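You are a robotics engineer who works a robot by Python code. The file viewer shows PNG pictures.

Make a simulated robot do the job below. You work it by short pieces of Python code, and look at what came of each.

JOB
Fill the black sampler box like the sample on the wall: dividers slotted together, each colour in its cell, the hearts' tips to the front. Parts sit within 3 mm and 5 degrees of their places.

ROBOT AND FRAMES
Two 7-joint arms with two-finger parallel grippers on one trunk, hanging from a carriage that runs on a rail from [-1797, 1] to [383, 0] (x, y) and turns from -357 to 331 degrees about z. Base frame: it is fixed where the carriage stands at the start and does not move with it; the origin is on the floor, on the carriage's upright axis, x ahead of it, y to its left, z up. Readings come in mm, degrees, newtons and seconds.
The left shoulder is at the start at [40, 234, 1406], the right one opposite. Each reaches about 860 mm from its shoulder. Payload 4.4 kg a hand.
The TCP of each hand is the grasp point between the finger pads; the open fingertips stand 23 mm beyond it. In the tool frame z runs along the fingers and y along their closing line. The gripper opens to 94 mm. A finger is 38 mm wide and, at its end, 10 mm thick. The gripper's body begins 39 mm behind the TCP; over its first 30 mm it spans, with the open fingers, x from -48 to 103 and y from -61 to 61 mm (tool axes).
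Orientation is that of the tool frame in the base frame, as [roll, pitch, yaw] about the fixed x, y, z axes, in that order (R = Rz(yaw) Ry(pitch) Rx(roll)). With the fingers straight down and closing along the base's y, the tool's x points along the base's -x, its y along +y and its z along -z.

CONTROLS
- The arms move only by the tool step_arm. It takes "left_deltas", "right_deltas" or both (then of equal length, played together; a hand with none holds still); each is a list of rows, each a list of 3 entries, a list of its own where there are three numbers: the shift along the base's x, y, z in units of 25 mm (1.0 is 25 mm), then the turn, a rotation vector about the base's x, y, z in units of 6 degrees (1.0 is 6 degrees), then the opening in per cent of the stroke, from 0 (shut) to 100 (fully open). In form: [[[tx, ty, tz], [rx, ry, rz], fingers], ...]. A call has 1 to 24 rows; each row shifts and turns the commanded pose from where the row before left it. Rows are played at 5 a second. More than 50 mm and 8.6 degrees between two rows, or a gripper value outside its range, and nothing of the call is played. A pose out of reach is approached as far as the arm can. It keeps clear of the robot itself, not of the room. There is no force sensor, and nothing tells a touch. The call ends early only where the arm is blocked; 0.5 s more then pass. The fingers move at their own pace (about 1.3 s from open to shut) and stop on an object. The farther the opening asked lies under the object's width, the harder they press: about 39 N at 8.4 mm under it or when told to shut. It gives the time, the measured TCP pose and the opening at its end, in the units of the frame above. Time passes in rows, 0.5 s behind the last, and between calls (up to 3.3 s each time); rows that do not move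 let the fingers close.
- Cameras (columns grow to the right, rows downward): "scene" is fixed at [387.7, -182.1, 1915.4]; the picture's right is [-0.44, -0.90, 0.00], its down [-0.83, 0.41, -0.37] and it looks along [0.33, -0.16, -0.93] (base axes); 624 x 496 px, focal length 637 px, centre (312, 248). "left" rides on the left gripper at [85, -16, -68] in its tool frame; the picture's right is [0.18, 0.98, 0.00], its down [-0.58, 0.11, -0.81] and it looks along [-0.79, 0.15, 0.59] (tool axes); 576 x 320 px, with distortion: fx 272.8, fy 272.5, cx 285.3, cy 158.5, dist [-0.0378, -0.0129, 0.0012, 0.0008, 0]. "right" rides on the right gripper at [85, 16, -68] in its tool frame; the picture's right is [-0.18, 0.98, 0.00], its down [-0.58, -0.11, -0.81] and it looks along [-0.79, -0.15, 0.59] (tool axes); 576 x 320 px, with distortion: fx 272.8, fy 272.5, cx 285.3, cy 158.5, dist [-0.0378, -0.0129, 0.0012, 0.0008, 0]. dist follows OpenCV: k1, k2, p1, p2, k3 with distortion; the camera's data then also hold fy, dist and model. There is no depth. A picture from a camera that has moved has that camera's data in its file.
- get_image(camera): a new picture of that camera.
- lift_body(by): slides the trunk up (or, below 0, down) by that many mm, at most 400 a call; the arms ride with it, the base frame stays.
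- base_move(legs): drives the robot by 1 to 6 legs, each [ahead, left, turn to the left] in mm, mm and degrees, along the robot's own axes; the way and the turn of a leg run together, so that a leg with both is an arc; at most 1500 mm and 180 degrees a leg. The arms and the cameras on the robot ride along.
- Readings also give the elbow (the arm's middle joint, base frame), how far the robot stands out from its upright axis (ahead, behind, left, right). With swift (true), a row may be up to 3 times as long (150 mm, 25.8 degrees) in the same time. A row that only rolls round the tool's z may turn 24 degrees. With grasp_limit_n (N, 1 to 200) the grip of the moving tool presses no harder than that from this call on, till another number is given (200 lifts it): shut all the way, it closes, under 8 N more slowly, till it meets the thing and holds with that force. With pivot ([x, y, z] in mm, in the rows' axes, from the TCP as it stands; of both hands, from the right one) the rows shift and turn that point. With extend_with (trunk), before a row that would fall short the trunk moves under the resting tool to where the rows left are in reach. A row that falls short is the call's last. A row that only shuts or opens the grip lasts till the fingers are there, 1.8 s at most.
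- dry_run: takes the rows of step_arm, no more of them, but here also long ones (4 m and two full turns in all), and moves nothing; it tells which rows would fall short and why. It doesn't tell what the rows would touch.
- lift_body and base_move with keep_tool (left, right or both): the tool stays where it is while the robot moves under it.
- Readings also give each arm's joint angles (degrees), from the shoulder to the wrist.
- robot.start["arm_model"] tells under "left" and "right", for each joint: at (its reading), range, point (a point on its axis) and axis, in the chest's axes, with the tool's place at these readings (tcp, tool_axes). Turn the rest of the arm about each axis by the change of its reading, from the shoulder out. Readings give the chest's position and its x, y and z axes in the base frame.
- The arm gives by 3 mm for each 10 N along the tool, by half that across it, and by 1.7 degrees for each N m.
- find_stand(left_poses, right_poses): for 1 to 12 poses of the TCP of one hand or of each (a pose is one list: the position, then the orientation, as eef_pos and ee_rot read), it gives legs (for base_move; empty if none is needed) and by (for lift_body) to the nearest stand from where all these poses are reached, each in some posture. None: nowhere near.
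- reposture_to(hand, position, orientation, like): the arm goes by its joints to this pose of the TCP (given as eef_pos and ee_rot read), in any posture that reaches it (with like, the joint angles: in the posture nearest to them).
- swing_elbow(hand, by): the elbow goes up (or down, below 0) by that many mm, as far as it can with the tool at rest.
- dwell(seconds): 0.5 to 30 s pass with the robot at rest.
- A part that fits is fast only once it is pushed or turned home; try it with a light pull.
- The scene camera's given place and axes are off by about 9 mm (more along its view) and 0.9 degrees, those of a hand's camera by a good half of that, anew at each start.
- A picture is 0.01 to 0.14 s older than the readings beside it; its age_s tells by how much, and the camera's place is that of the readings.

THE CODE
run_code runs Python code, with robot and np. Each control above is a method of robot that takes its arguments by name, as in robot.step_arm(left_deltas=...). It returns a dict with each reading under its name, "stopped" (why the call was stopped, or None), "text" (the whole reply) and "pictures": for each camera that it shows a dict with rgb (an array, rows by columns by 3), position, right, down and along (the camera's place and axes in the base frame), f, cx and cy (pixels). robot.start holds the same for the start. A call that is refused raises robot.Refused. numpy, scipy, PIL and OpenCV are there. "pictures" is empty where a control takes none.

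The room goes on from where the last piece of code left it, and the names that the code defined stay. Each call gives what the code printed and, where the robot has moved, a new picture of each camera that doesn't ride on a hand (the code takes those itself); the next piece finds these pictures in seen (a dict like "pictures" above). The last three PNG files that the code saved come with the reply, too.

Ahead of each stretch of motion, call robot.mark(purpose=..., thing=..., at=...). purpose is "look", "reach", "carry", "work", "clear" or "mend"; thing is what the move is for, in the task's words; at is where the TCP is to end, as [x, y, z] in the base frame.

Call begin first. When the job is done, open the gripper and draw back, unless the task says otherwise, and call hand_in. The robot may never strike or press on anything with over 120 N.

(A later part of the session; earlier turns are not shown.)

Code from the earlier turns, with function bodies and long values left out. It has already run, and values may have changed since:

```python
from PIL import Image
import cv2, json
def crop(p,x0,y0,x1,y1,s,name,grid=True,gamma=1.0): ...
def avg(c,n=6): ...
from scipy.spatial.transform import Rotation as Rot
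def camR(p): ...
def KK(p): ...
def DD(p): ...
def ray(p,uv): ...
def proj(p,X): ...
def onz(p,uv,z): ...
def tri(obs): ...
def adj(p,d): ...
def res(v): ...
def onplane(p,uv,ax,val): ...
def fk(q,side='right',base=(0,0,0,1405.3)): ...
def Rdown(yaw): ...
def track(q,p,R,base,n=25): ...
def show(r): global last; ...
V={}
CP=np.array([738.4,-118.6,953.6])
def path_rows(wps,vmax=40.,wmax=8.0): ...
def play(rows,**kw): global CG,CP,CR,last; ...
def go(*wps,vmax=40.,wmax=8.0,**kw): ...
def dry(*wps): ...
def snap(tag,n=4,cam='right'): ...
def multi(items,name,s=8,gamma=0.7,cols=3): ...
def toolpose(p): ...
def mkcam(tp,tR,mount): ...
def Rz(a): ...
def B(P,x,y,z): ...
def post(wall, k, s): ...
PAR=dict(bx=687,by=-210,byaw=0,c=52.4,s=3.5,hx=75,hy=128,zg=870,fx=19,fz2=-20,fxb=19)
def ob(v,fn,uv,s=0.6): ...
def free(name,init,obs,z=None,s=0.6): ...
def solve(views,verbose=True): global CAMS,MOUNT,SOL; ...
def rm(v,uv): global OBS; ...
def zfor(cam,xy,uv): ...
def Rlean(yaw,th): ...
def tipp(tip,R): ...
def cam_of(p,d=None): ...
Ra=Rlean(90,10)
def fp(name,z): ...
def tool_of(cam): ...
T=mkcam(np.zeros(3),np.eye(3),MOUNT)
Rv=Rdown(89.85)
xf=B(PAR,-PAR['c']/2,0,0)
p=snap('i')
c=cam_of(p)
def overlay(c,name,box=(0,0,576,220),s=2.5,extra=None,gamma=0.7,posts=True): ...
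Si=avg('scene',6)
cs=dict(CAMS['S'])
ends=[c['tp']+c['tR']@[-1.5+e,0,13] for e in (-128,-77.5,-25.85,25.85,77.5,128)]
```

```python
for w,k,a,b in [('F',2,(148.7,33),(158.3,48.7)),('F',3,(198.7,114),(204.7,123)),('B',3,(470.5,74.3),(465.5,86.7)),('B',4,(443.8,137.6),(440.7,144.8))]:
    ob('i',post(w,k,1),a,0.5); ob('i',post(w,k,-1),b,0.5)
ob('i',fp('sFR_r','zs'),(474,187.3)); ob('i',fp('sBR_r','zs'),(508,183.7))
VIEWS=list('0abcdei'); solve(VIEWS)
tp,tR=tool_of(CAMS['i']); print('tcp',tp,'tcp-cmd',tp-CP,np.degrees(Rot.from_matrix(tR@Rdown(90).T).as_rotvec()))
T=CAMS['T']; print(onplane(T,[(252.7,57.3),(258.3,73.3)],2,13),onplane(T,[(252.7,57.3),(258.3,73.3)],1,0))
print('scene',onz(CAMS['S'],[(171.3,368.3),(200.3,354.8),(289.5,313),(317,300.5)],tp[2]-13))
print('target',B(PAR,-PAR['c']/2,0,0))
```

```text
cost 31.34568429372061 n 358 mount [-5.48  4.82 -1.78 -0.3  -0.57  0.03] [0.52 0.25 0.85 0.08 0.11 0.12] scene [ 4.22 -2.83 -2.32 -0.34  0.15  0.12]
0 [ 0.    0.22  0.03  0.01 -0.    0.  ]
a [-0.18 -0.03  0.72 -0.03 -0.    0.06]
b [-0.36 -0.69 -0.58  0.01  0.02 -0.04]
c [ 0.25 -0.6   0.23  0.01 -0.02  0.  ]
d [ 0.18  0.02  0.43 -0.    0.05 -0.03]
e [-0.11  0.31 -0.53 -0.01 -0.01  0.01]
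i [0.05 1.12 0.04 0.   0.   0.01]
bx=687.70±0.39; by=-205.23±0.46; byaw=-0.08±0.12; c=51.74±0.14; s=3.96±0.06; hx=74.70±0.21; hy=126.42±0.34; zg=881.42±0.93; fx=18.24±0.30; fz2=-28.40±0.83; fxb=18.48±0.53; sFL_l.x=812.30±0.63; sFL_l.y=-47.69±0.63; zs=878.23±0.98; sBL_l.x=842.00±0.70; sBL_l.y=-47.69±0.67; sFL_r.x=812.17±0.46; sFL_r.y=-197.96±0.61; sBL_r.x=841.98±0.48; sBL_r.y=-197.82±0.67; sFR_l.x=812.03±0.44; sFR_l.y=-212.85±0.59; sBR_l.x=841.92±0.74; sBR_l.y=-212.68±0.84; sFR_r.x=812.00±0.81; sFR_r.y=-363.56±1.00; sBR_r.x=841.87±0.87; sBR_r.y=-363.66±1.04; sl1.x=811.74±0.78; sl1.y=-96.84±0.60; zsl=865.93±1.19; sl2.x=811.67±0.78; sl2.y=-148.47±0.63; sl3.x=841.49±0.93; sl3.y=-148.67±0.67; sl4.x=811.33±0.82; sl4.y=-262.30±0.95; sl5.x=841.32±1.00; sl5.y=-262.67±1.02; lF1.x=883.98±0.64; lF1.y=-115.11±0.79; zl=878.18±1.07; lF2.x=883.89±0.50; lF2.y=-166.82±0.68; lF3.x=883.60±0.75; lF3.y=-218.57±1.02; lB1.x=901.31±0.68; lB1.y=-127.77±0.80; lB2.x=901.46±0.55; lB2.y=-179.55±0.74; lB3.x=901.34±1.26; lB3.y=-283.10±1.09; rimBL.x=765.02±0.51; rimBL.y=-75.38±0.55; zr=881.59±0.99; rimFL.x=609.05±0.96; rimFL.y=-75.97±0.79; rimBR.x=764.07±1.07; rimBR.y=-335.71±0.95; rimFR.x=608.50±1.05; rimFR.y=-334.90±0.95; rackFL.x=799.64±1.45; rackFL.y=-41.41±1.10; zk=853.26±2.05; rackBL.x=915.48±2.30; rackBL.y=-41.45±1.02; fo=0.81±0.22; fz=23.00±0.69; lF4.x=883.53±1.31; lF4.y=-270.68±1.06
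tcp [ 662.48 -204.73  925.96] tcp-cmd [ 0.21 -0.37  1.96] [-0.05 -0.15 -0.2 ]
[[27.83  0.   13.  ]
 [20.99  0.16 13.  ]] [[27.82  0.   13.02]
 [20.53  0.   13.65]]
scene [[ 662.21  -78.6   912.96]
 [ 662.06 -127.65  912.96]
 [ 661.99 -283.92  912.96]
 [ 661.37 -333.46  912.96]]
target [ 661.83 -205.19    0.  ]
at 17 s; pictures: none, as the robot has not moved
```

```python
Rv=Rdown(89.95)
go((CP+[-0.4,0.8,-6],Rv,0,1),(CP+[-0.4,0.8,-16],Rv,0,2))
p=snap('j'); c=cam_of(p); print('tcp',c['tp'],np.degrees(Rot.from_matrix(c['tR']@Rdown(90).T).as_rotvec()))
overlay(c,'a.png',(0,0,576,220))
cs['rgb']=avg('scene',4)['rgb']
overlay(cs,'b.png',(150,280,345,400),7,extra=[c['tp']+c['tR']@[-1.5+e,0,13] for e in (-128,-77.5,77.5,128)])
```

```text
t 18.1 cmd [ 661.9 -203.6  908. ] err [ 1.7 -0.1  0.6] [-0.1   0.   -0.15] open 0.7 q [-20.5, 75.8, -12.3, 133.0, -123.4, 76.5, -13.9] elb [562.6, -498.9, 1163.4] chest z 1266.6 stop None
tcp [ 661.97 -203.43  908.57] [-0.09 -0.01 -0.18]
at 18 s; pictures: scene, a.png, b.png
```

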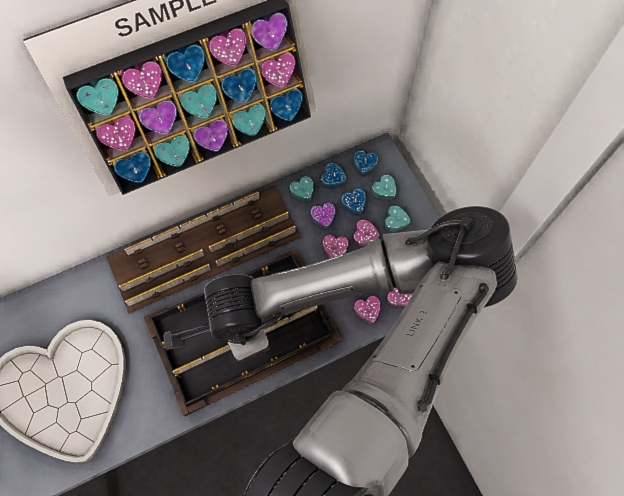

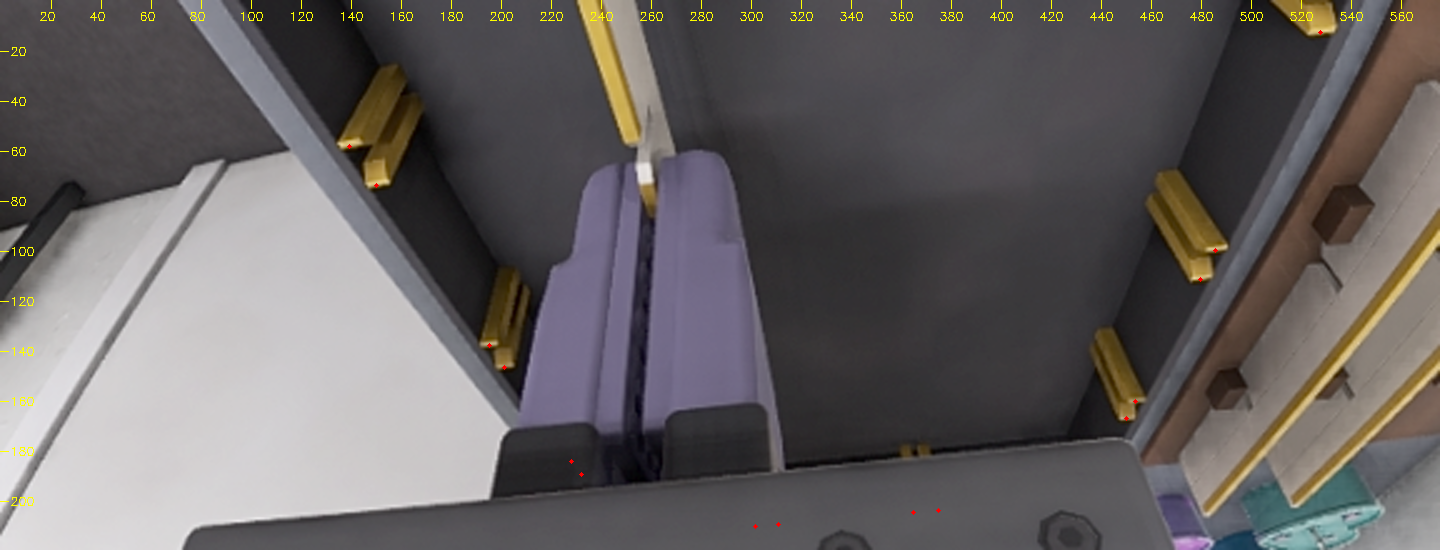

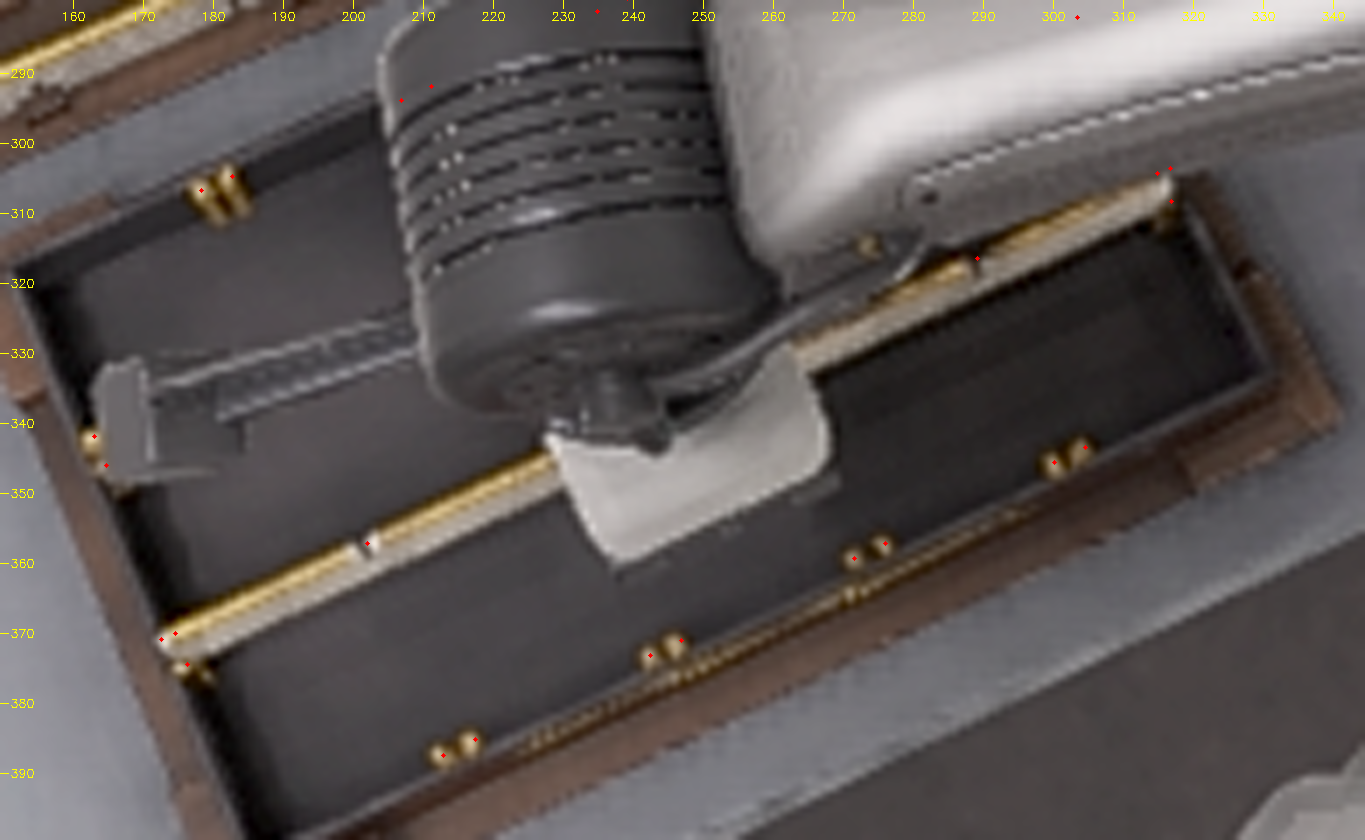

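```python
go((np.r_[CP[:2],897],Rv,0,2),(np.r_[CP[:2],892.3],Rv,0,2))
p=snap('k'); c=cam_of(p); print('tcp',c['tp'],np.degrees(Rot.from_matrix(c['tR']@Rdown(90).T).as_rotvec()))
overlay(c,'a.png',(0,0,576,220))
multi([(V['j'],225,0,300,95),(V['k'],225,0,300,95)],'b.png',s=8)
```

```text
t 19.2 cmd [ 661.9 -203.6  892.3] err [1.5 0.2 2. ] [-0.1  -0.1   0.05] open 0.7 q [-19.9, 73.7, -14.1, 131.4, -125.5, 76.3, -15.0] elb [555.1, -499.7, 1152.0] chest z 1266.7 stop None
tcp [ 662.14 -203.32  894.32] [-0.05 -0.13 -0.05]
at 19 s; pictures: scene, a.png, b.png
```

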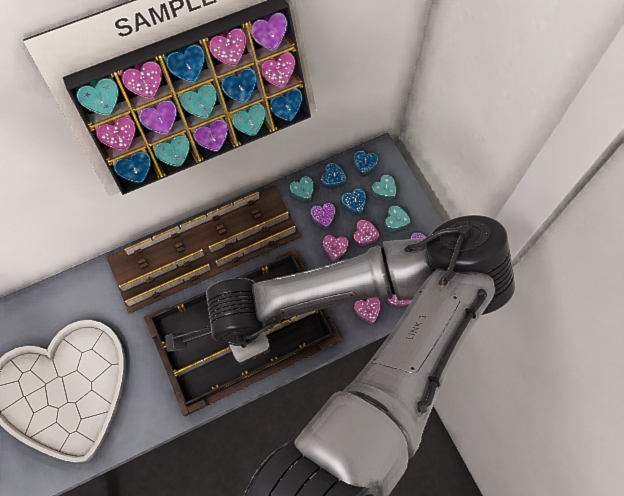

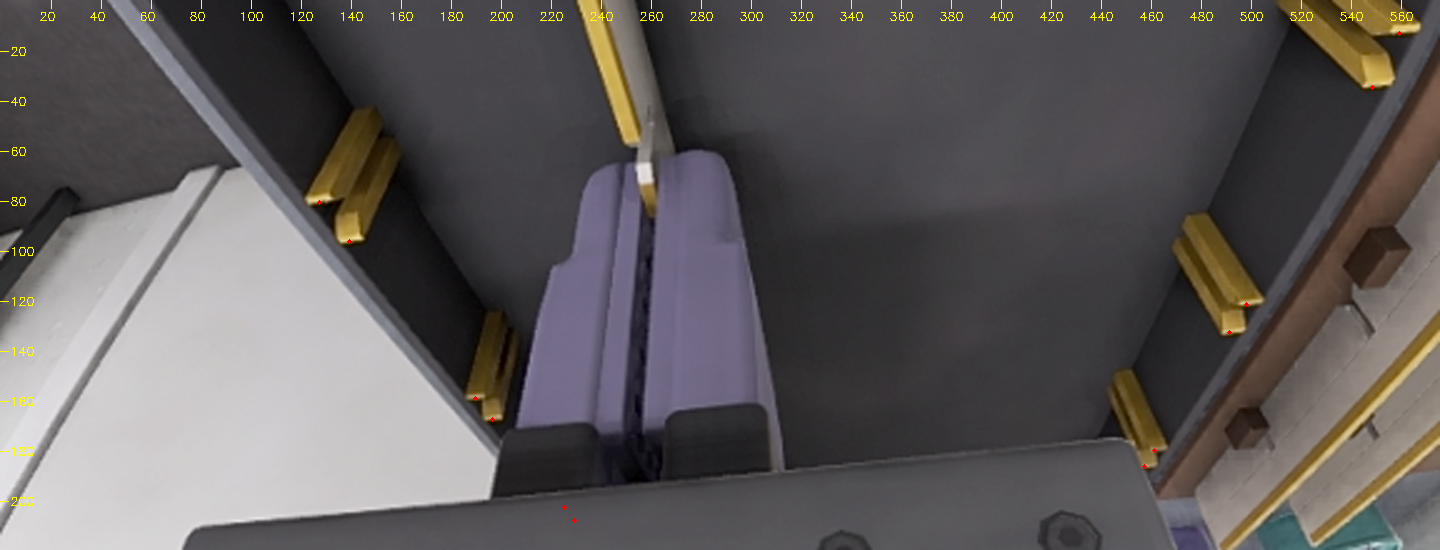

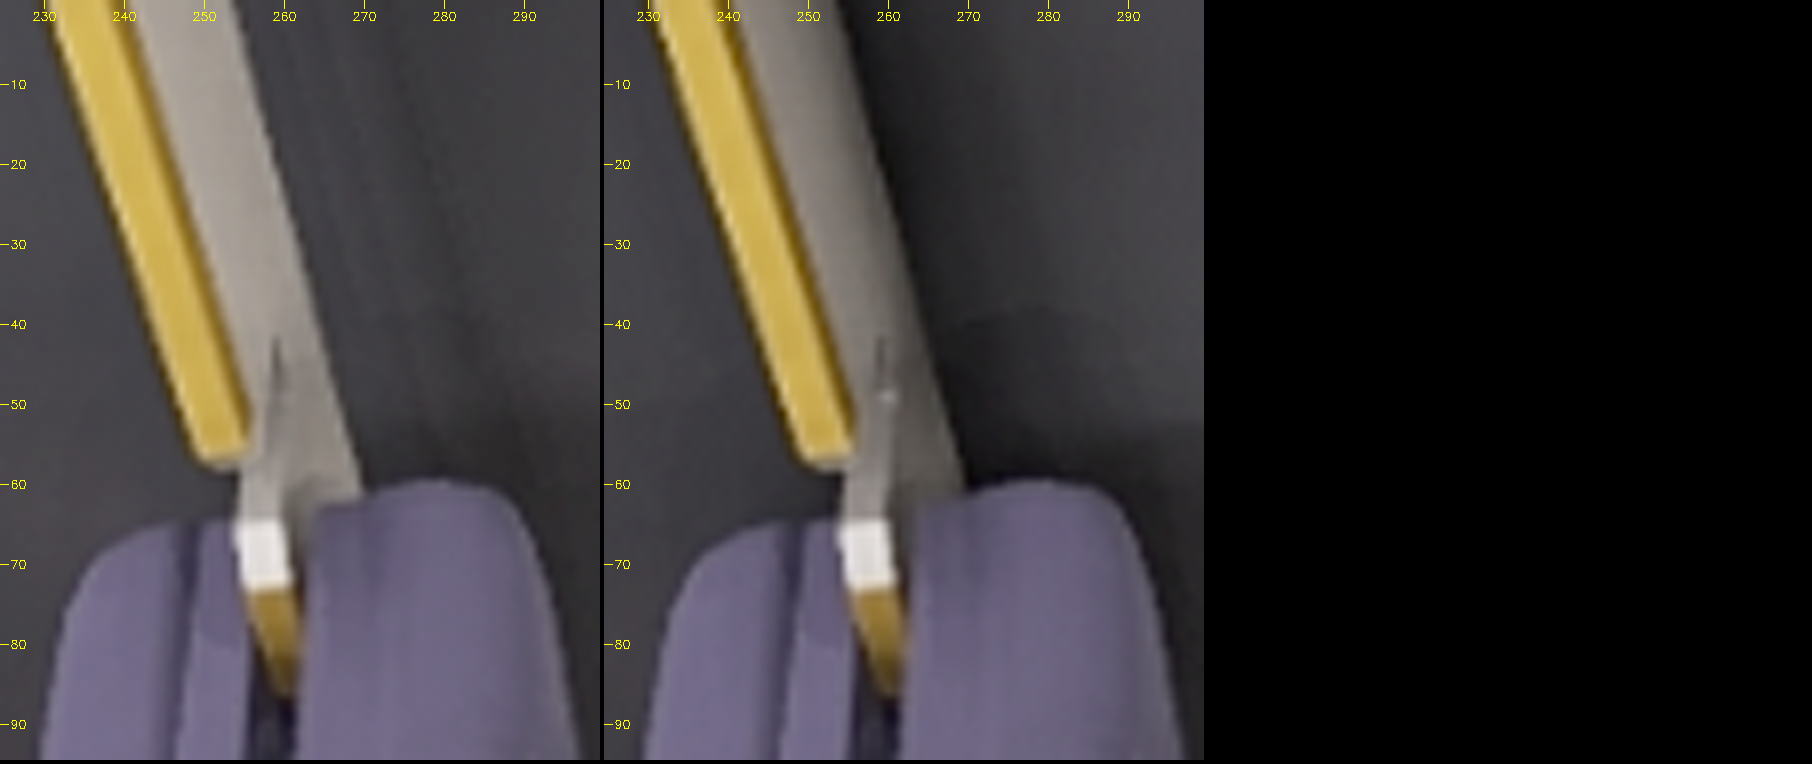

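```python
for k in 'fgh': CAMS[k]=cam_of(V[k])
def warpx(c,xw,ys,zs):
    Y,Z=np.meshgrid(ys,zs); X=np.c_[np.full(Y.size,xw),Y.ravel(),Z.ravel()]
    uv=proj(c,X).reshape(Y.shape+(2,)).astype(np.float32)
    g=c['rgb'].astype(np.float32).mean(2)
    im=cv2.remap(g,uv[...,0],uv[...,1],cv2.INTER_LINEAR,borderValue=np.nan)
    dep=((X-c['position'])@c['along']).reshape(Y.shape); im[dep<5]=np.nan
    return im
ys=np.arange(-20,-330,-0.5); zs=np.arange(980,820,-0.5)
ims=[]
for k in 'cdefh':
    im=warpx(CAMS[k],932,ys,zs); m=np.nanmedian(im); ims.append(np.nan_to_num(np.clip((im-m)*3+128,0,255)))
ims.append(np.nan_to_num(np.clip((lambda i:(i-np.nanmedian(i))*3+128)(warpx(CAMS['S'],932,ys,zs)),0,255)))
Image.fromarray(np.vstack([np.hstack(ims[i:i+2]) for i in (0,2,4)]).astype(np.uint8)).save('a.png')
print(onz(CAMS['e'],[(357,60),(356,150)],850),onz(CAMS['d'],[(461,40),(450,90),(428,150)],850),onz(CAMS['h'],[(349,60),(349,150)],850))
# block height
print(tri([(CAMS['f'],(272.5,17.5)),(CAMS['d'],(385.5,110))]),tri([(CAMS['f'],(209.7,35)),(CAMS['d'],(351,113.5)),(CAMS['e'],(218,3.3))]),tri([(CAMS['f'],(219.7,32.3)),(CAMS['d'],(354.7,113))]))
print(onz(CAMS['f'],[(209.7,35),(219.7,32.3),(232.5,28),(272.5,17.5),(286.5,13.5),(311.5,6.5)],859))
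print(onz(CAMS['f'],[(210,26.3),(218,24.5),(232,19.5),(270,9.5)],853.8))
```

```text
[[ 935.15 -215.78  850.  ]
 [ 936.74 -306.53  850.  ]] [[ 939.54 -119.32  850.  ]
 [ 943.75 -160.46  850.  ]
 [ 943.9  -233.84  850.  ]] [[ 934.77 -227.1   850.  ]
 [ 935.05 -330.23  850.  ]]
(array([ 894.88, -159.72,  862.5 ]), [array([-0.1,  0.1]), array([ 0.1, -0. ])]) (array([ 870.25, -160.19,  861.24]), [array([-0.6,  0.2]), array([-0.3,  0.2]), array([ 1. , -0.5])]) (array([ 873.76, -161.31,  859.65]), [array([-0.7,  1. ]), array([ 0.5, -0.4])])
[[ 870.04 -161.26  859.  ]
 [ 874.05 -161.33  859.  ]
 [ 879.28 -161.09  859.  ]
 [ 895.09 -161.37  859.  ]
 [ 900.62 -161.31  859.  ]
 [ 910.44 -161.23  859.  ]]
[[ 870.51 -160.44  853.8 ]
 [ 873.74 -160.64  853.8 ]
 [ 879.64 -160.28  853.8 ]
 [ 895.05 -160.54  853.8 ]]
at 19 s; pictures: a.png
```

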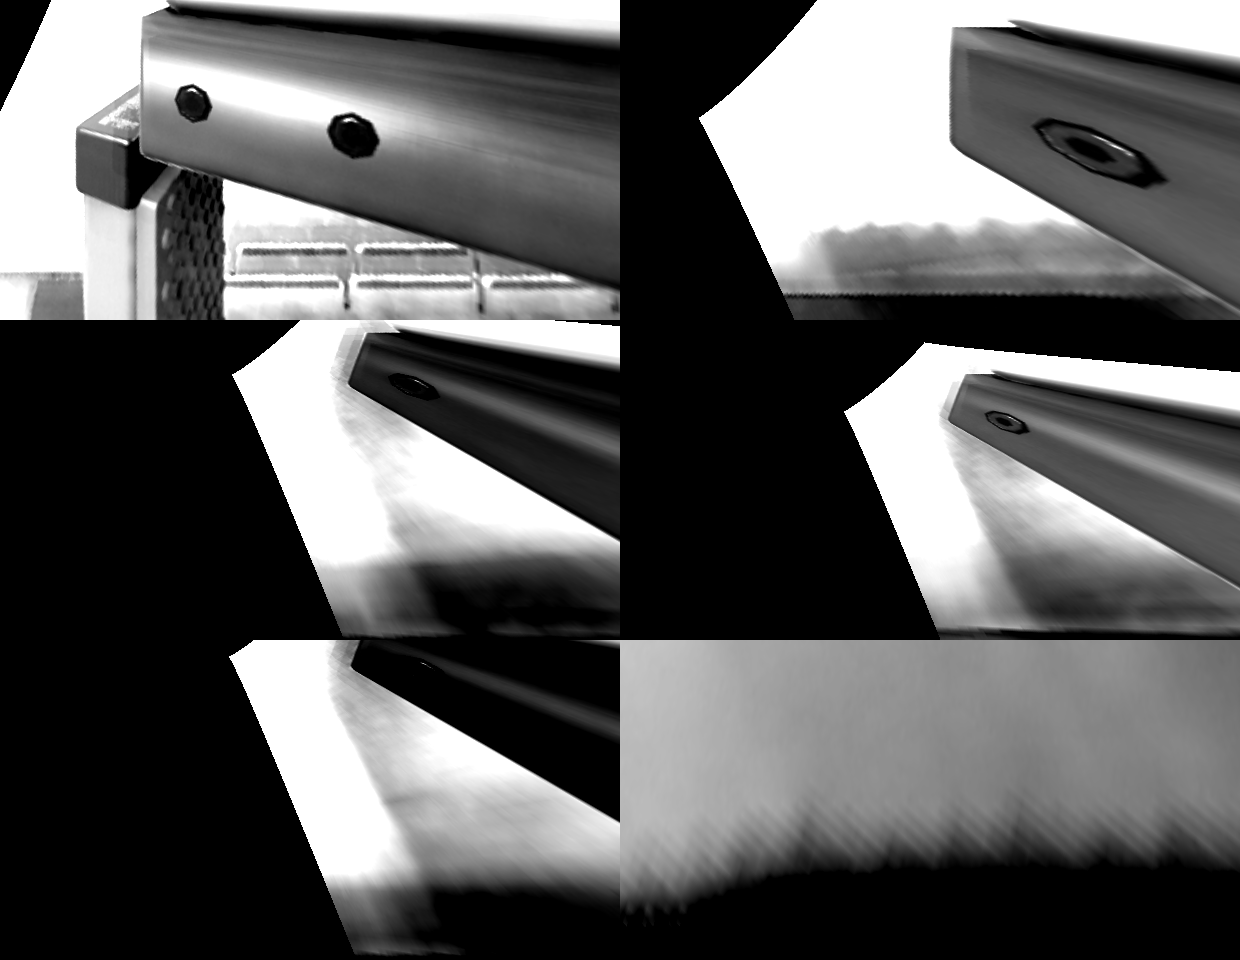

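```python
Rb=Rlean(90,23); tipg=np.array([902.3,-205.2,869.5]); hov=tipg-20*Rb[:,2]
dry((CP+[0,0,28],Rv,15),(tipp(hov,Rb),Rb,15),(tipp(tipg,Rb),Rb,15))
robot.mark(purpose='clear',thing='long divider',at=list(CP+[0,0,28]))
go((CP+[0,0,1],Rv,15,1),(CP+[0,0,1],Rv,15,1),(CP+[0,0,30],Rv,15,2))
robot.mark(purpose='reach',thing='second long divider',at=list(tipp(tipg,Rb)))
go((tipp(hov+[-25,0,14],Rb),Rb,15),(tipp(hov,Rb),Rb,15,2))
p=snap('l'); c=cam_of(p); print('tip',c['tp']+23*c['tR'][:,2],'want',hov)
overlay(c,'a.png',(0,0,576,320),extra=[fp(k,'zl')(PAR) for k in ('lB1','lB2','lB3')]+[fp(k,'zs')(PAR) for k in ('sFL_r','sBL_r','sFR_l','sBR_l')]); crop(p,200,0,360,200,7,'b.png',gamma=0.7)
```

```text
every row is in reach
t 20.4 cmd [ 661.9 -203.6  922.3] err [-0.7  1.5  0.6] [-0.   -0.1  -0.25] open 14.7 q [-21.5, 78.2, -10.6, 134.7, -121.5, 76.1, -12.4] elb [569.8, -499.4, 1180.4] chest z 1266.6 stop None
t 22.3 cmd [ 885.5 -205.2  909.1] err [-0.5  0.4  1.5] [ 0.1  0.1 -0.1] open 14.7 q [8.4, 62.7, -20.0, 103.7, -137.3, 73.1, -35.3] elb [597.8, -439.3, 1091.7] chest z 1266.6 stop None
tip [ 892.82 -204.93  889.53] want [ 894.49 -205.2   887.91]
at 22 s; pictures: scene, a.png, b.png
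```

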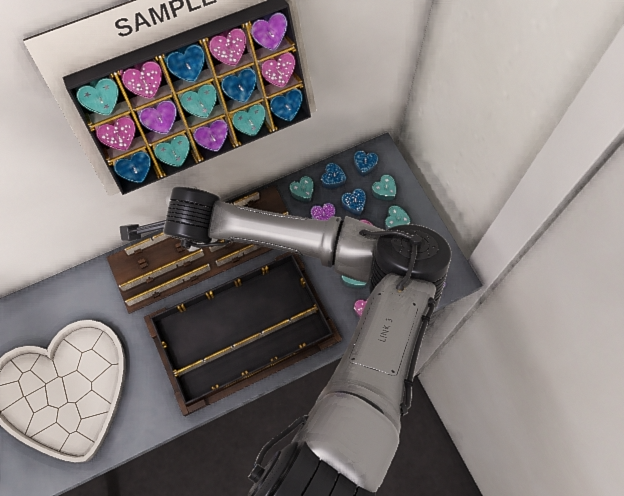

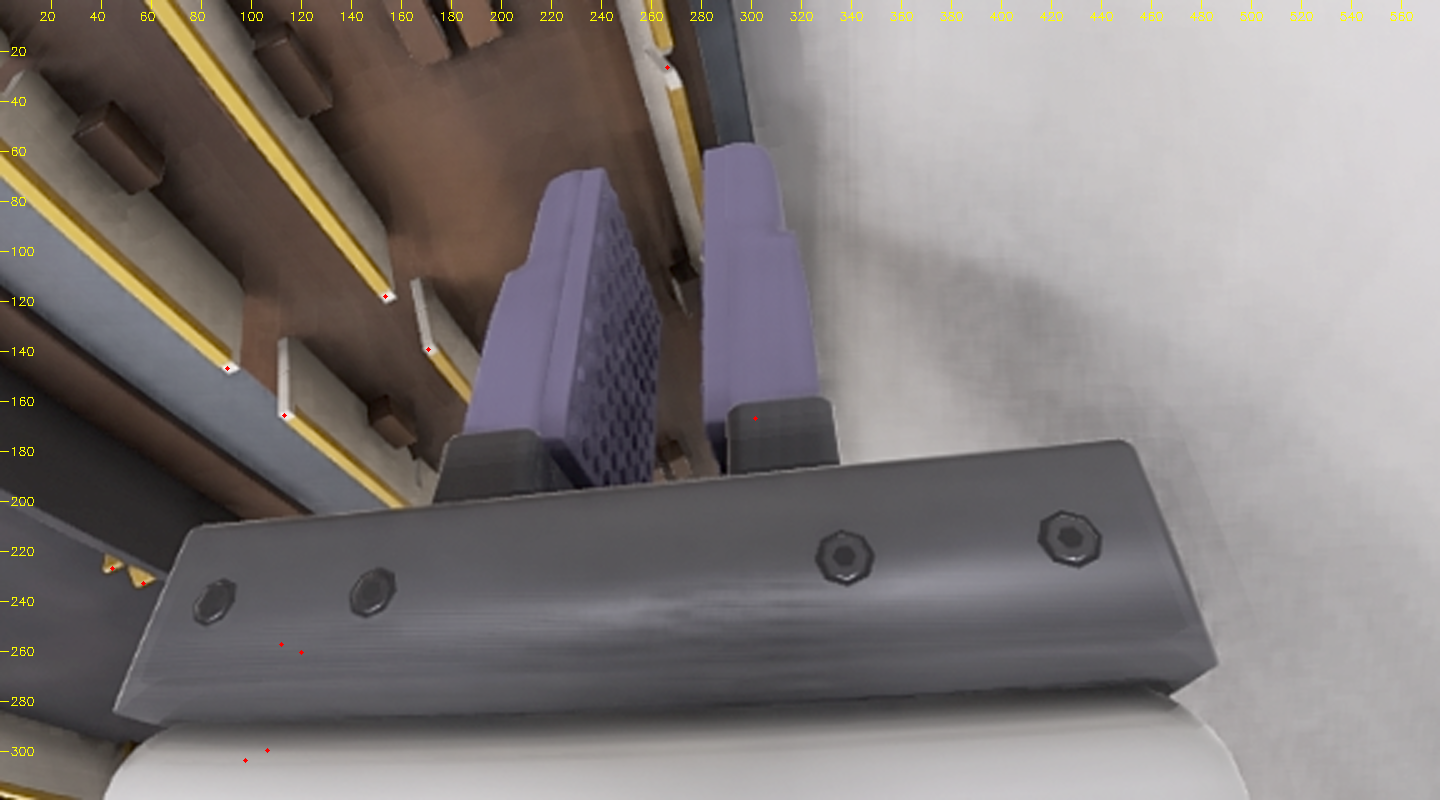

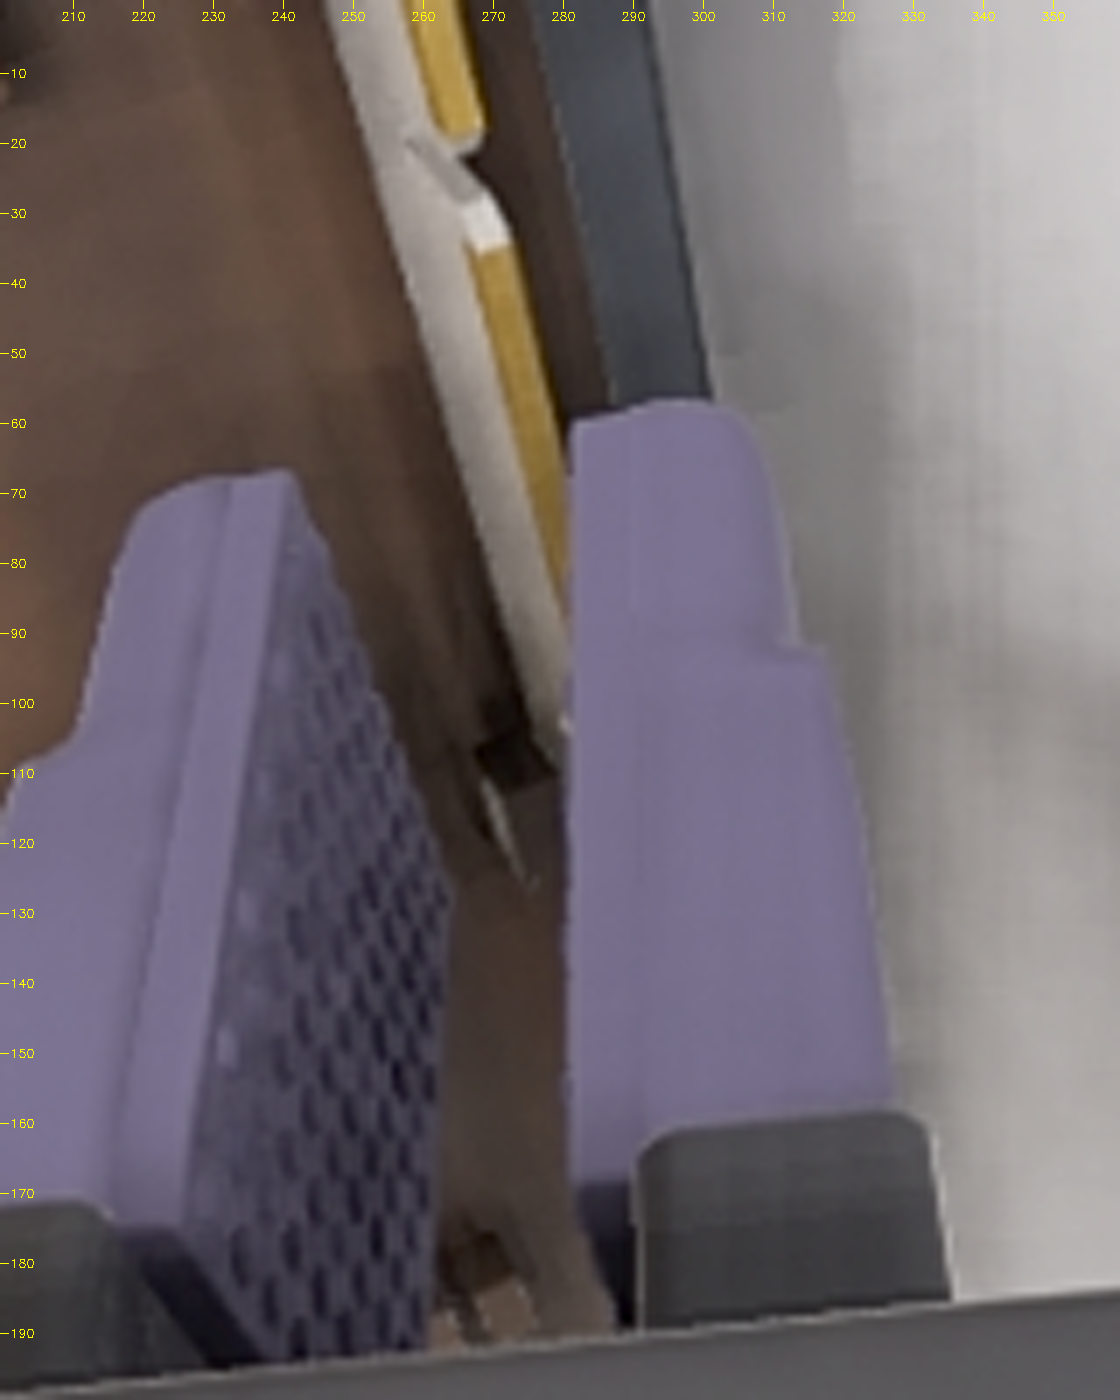

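```python
go((tipp(tipg+[0.5,-0.3,-0.6],Rb),Rb,15,3))
p=snap('m'); c=cam_of(p); print('tip',c['tp']+23*c['tR'][:,2],'want',tipg)
overlay(c,'a.png',(0,0,576,320),extra=[fp(k,'zl')(PAR) for k in ('lB1','lB2','lB3')]+[fp(k,'zs')(PAR) for k in ('sFL_r','sBL_r','sFR_l','sBR_l')]); crop(p,200,0,360,200,7,'b.png',gamma=0.7)
```

```text
t 23.2 cmd [ 893.8 -205.5  890.1] err [-0.4  0.5  1. ] [ 0.1  0.1 -0.1] open 14.7 q [8.8, 60.2, -20.4, 100.0, -138.9, 71.4, -37.6] elb [595.6, -429.7, 1078.8] chest z 1266.6 stop None
tip [ 901.34 -205.56  870.36] want [ 902.3 -205.2  869.5]
at 23 s; pictures: scene, a.png, b.png
```

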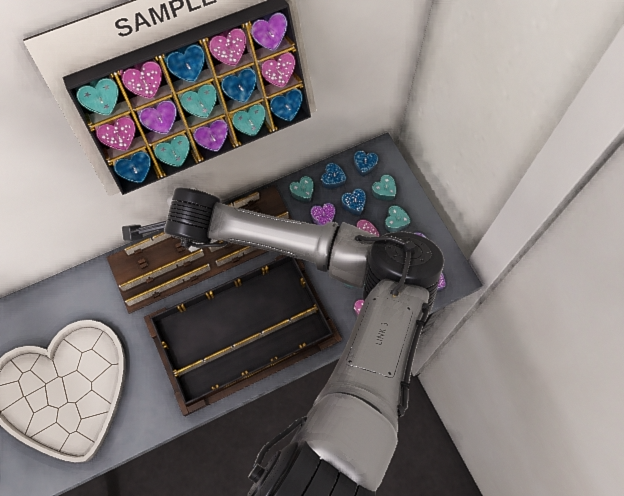

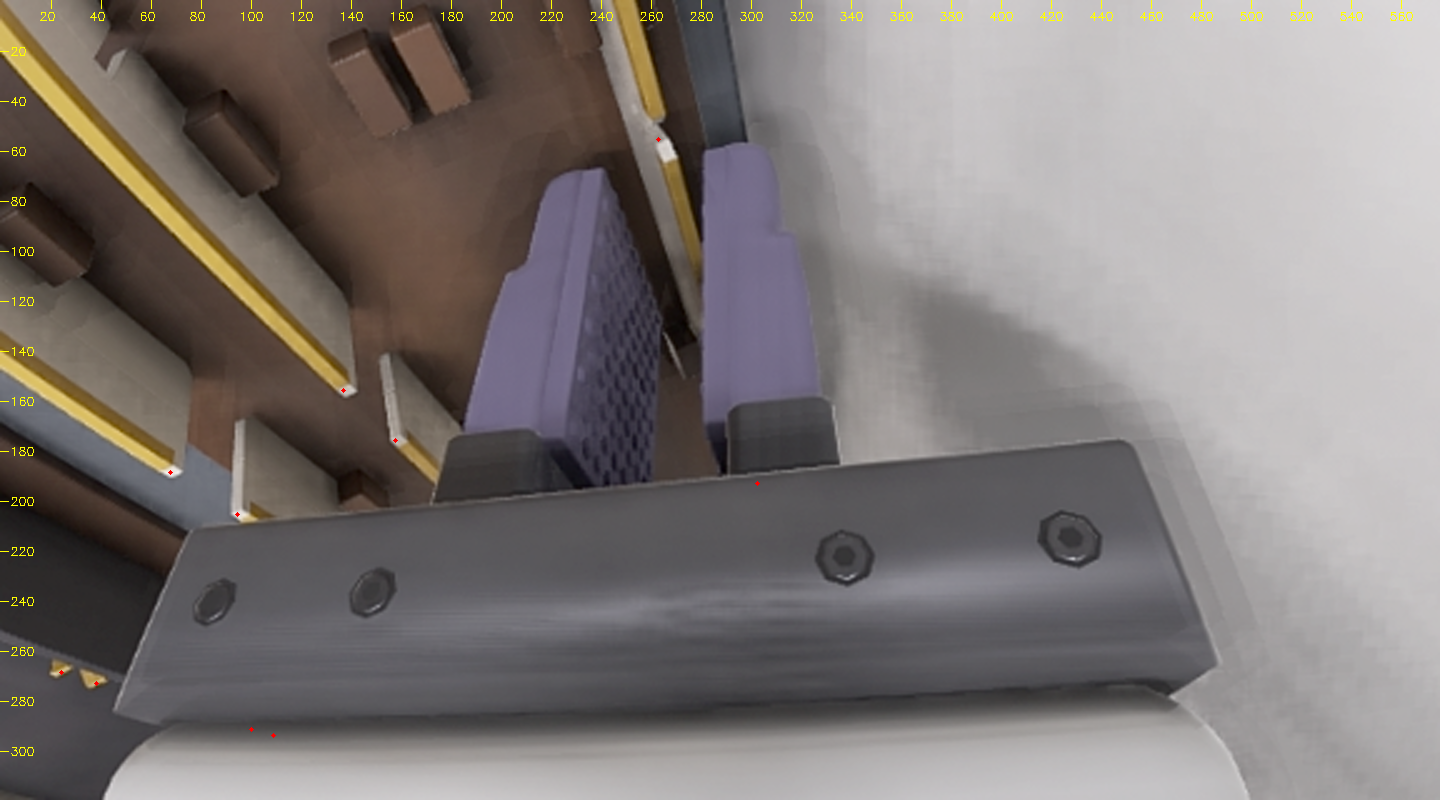

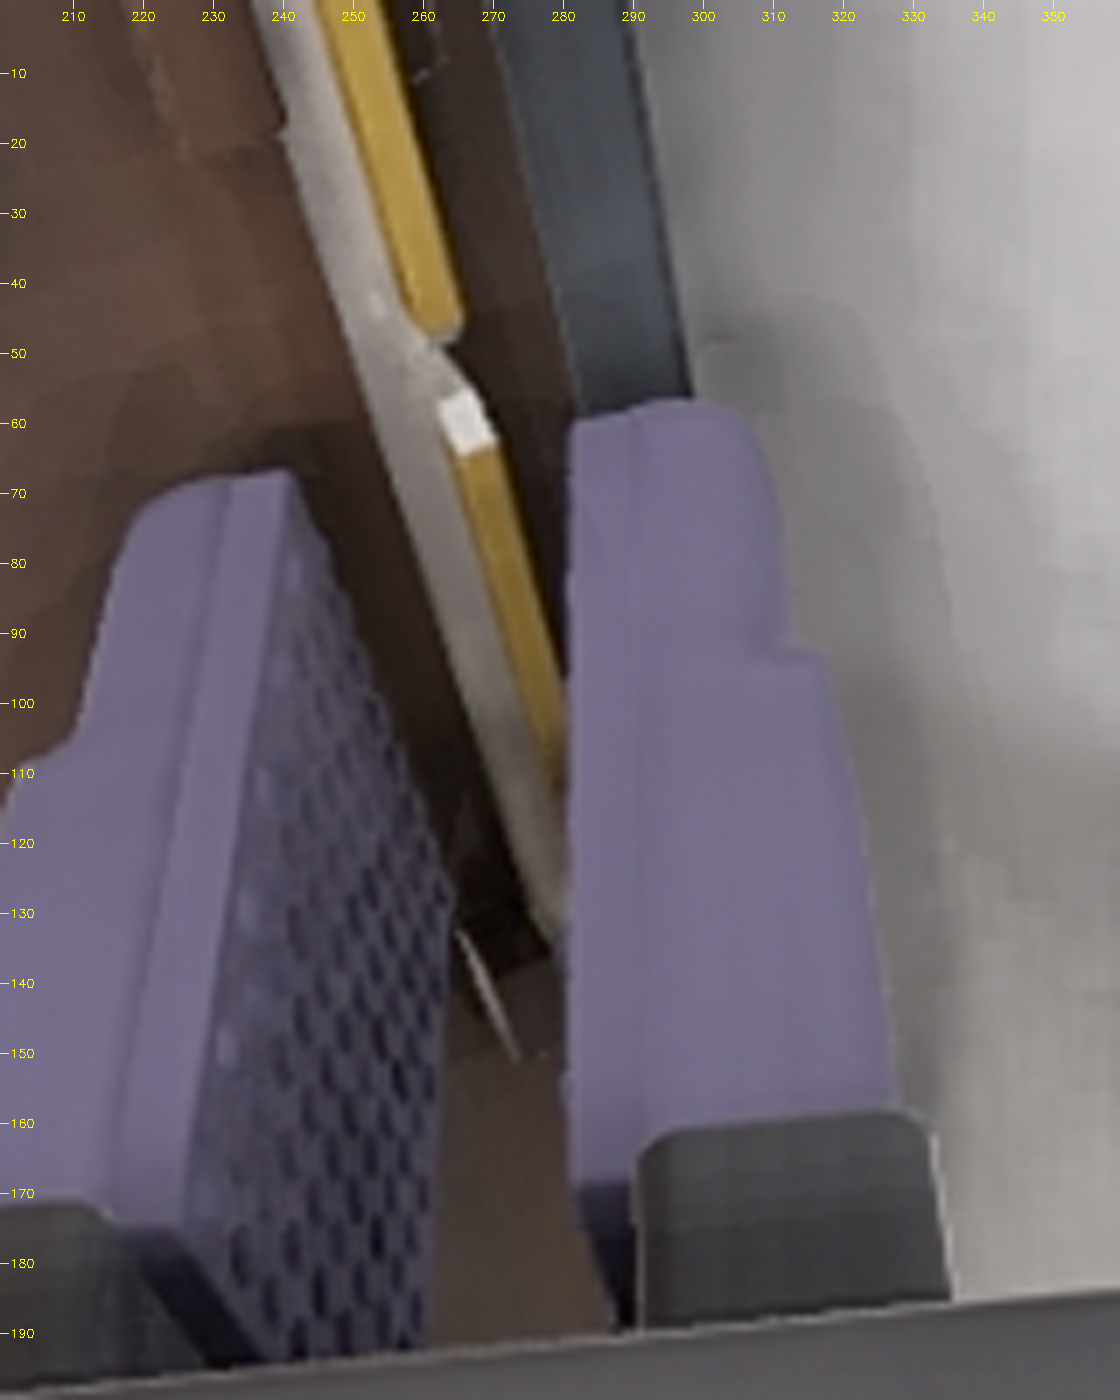

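```python
go((CP+1.5*Rb[:,2],Rb,15,1),(CP+1.5*Rb[:,2],Rb,2.2,1))
p=snap('n'); c=cam_of(p); print('tip',c['tp']+23*c['tR'][:,2],'want',tipg)
overlay(c,'a.png',(0,0,576,320),extra=[fp(k,'zl')(PAR) for k in ('lB1','lB2','lB3')]+[fp(k,'zs')(PAR) for k in ('sFL_r','sBL_r','sFR_l','sBR_l')]); crop(p,200,0,360,200,7,'b.png',gamma=0.7)
```

```text
t 24.5 cmd [ 894.4 -205.5  888.7] err [-1.7  0.5  1.9] [-0.1  0.2 -0.1] open 3.5 q [8.9, 60.1, -20.5, 99.9, -138.9, 71.4, -37.7] elb [594.4, -429.1, 1078.1] chest z 1266.6 stop None
tip [ 901.4  -205.13  869.1 ] want [ 902.3 -205.2  869.5]
at 25 s; pictures: scene, a.png, b.png
```

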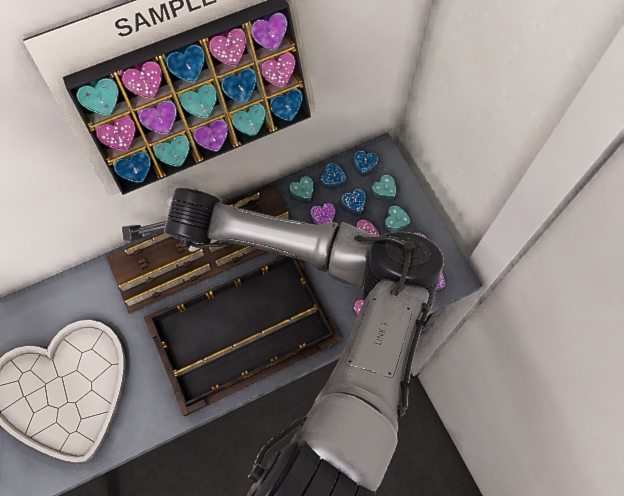

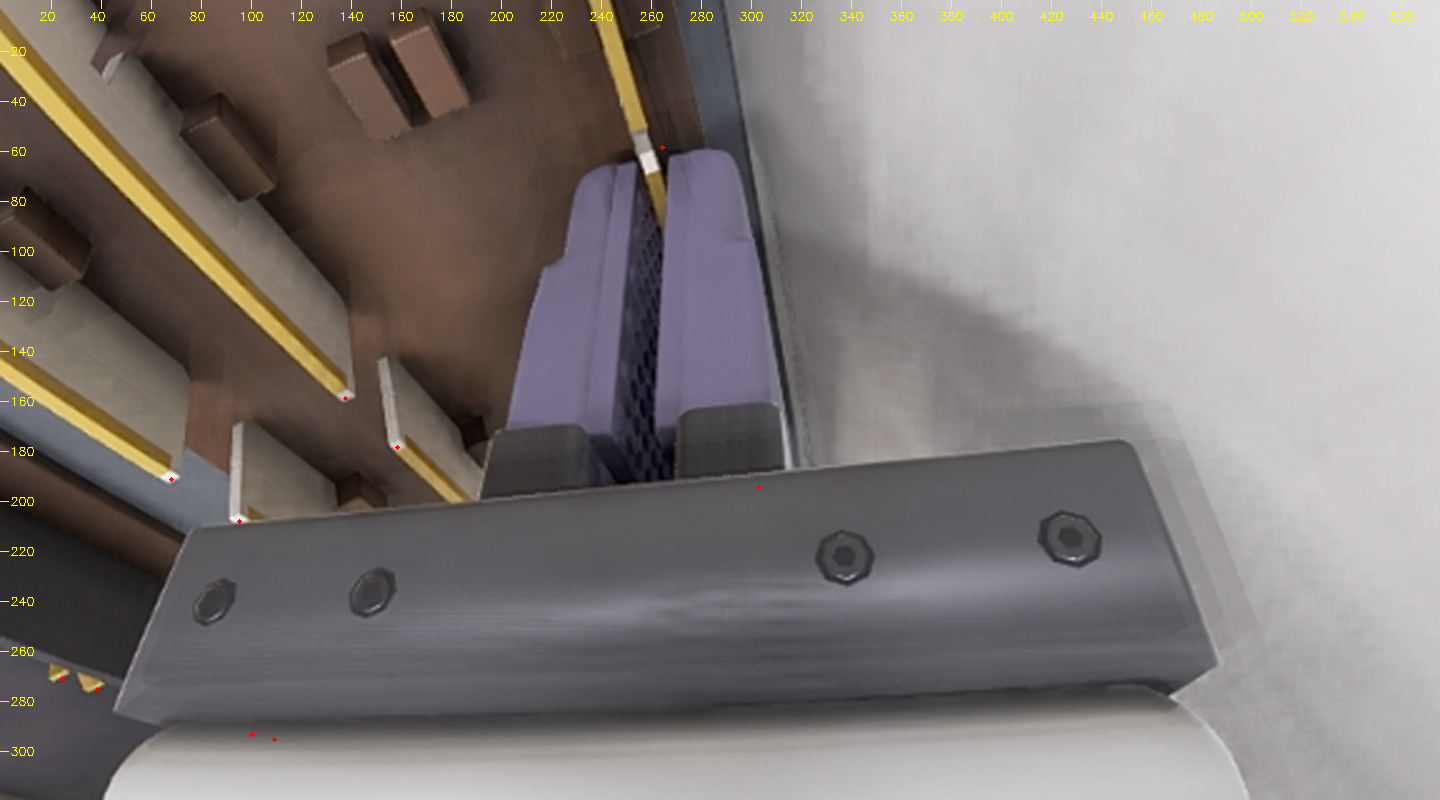

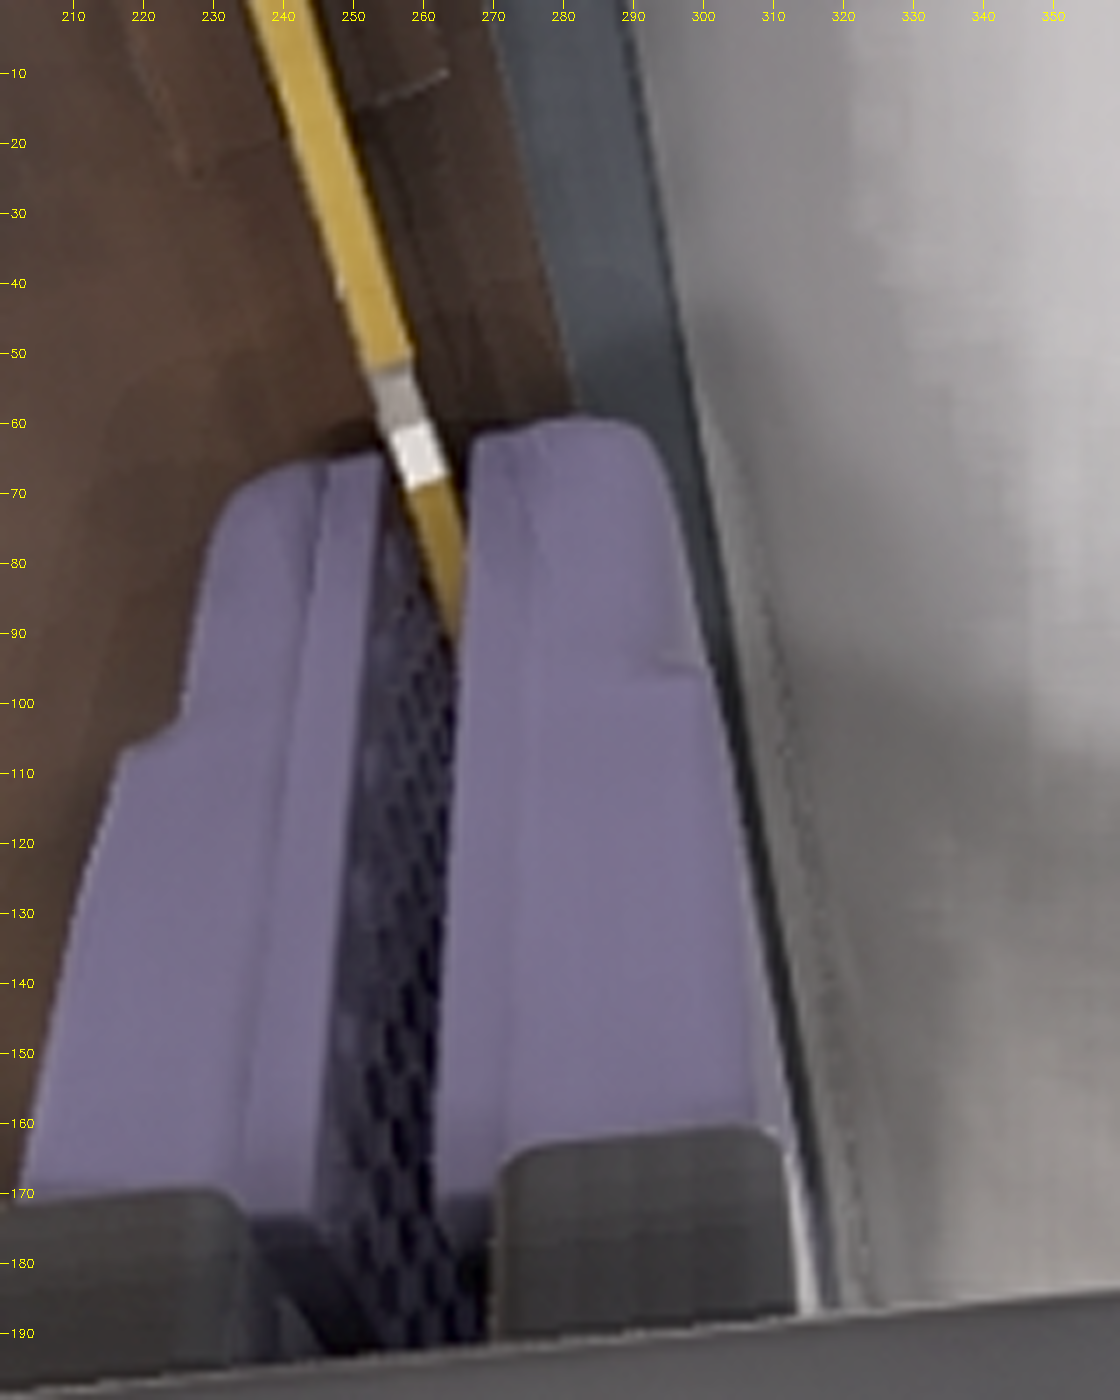

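```python
go((CP,Rb,0,1),grasp_limit_n=12)
p=snap('o'); c=cam_of(p)
robot.mark(purpose='carry',thing='second long divider',at=[713.6,-205,894])
go((CP+[-1,0,9],Rb,0,3))
q=snap('p'); c=cam_of(q)
overlay(c,'a.png',(0,0,576,320),extra=[fp(k,'zs')(PAR) for k in ('sFL_r','sBL_r','sFR_l','sBR_l')]); multi([(p,215,0,310,130),(q,215,0,310,130)],'b.png',s=7,cols=2)
```

```text
t 25.7 cmd [ 894.4 -205.5  888.7] err [-1.8  0.5  2. ] [-0.2  0.2 -0. ] open 2.9 q [9.0, 60.1, -20.6, 99.9, -138.9, 71.5, -37.7] elb [594.4, -429.1, 1078.1] chest z 1266.6 stop None
t 26.8 cmd [ 893.4 -205.5  897.7] err [-1.1  1.2 -3.5] [-0.2  0.4 -0.1] open 2.5 q [9.1, 60.4, -20.6, 100.3, -138.5, 72.0, -37.6] elb [597.0, -432.9, 1081.6] chest z 1266.5 stop None
at 27 s; pictures: scene, a.png, b.png
```

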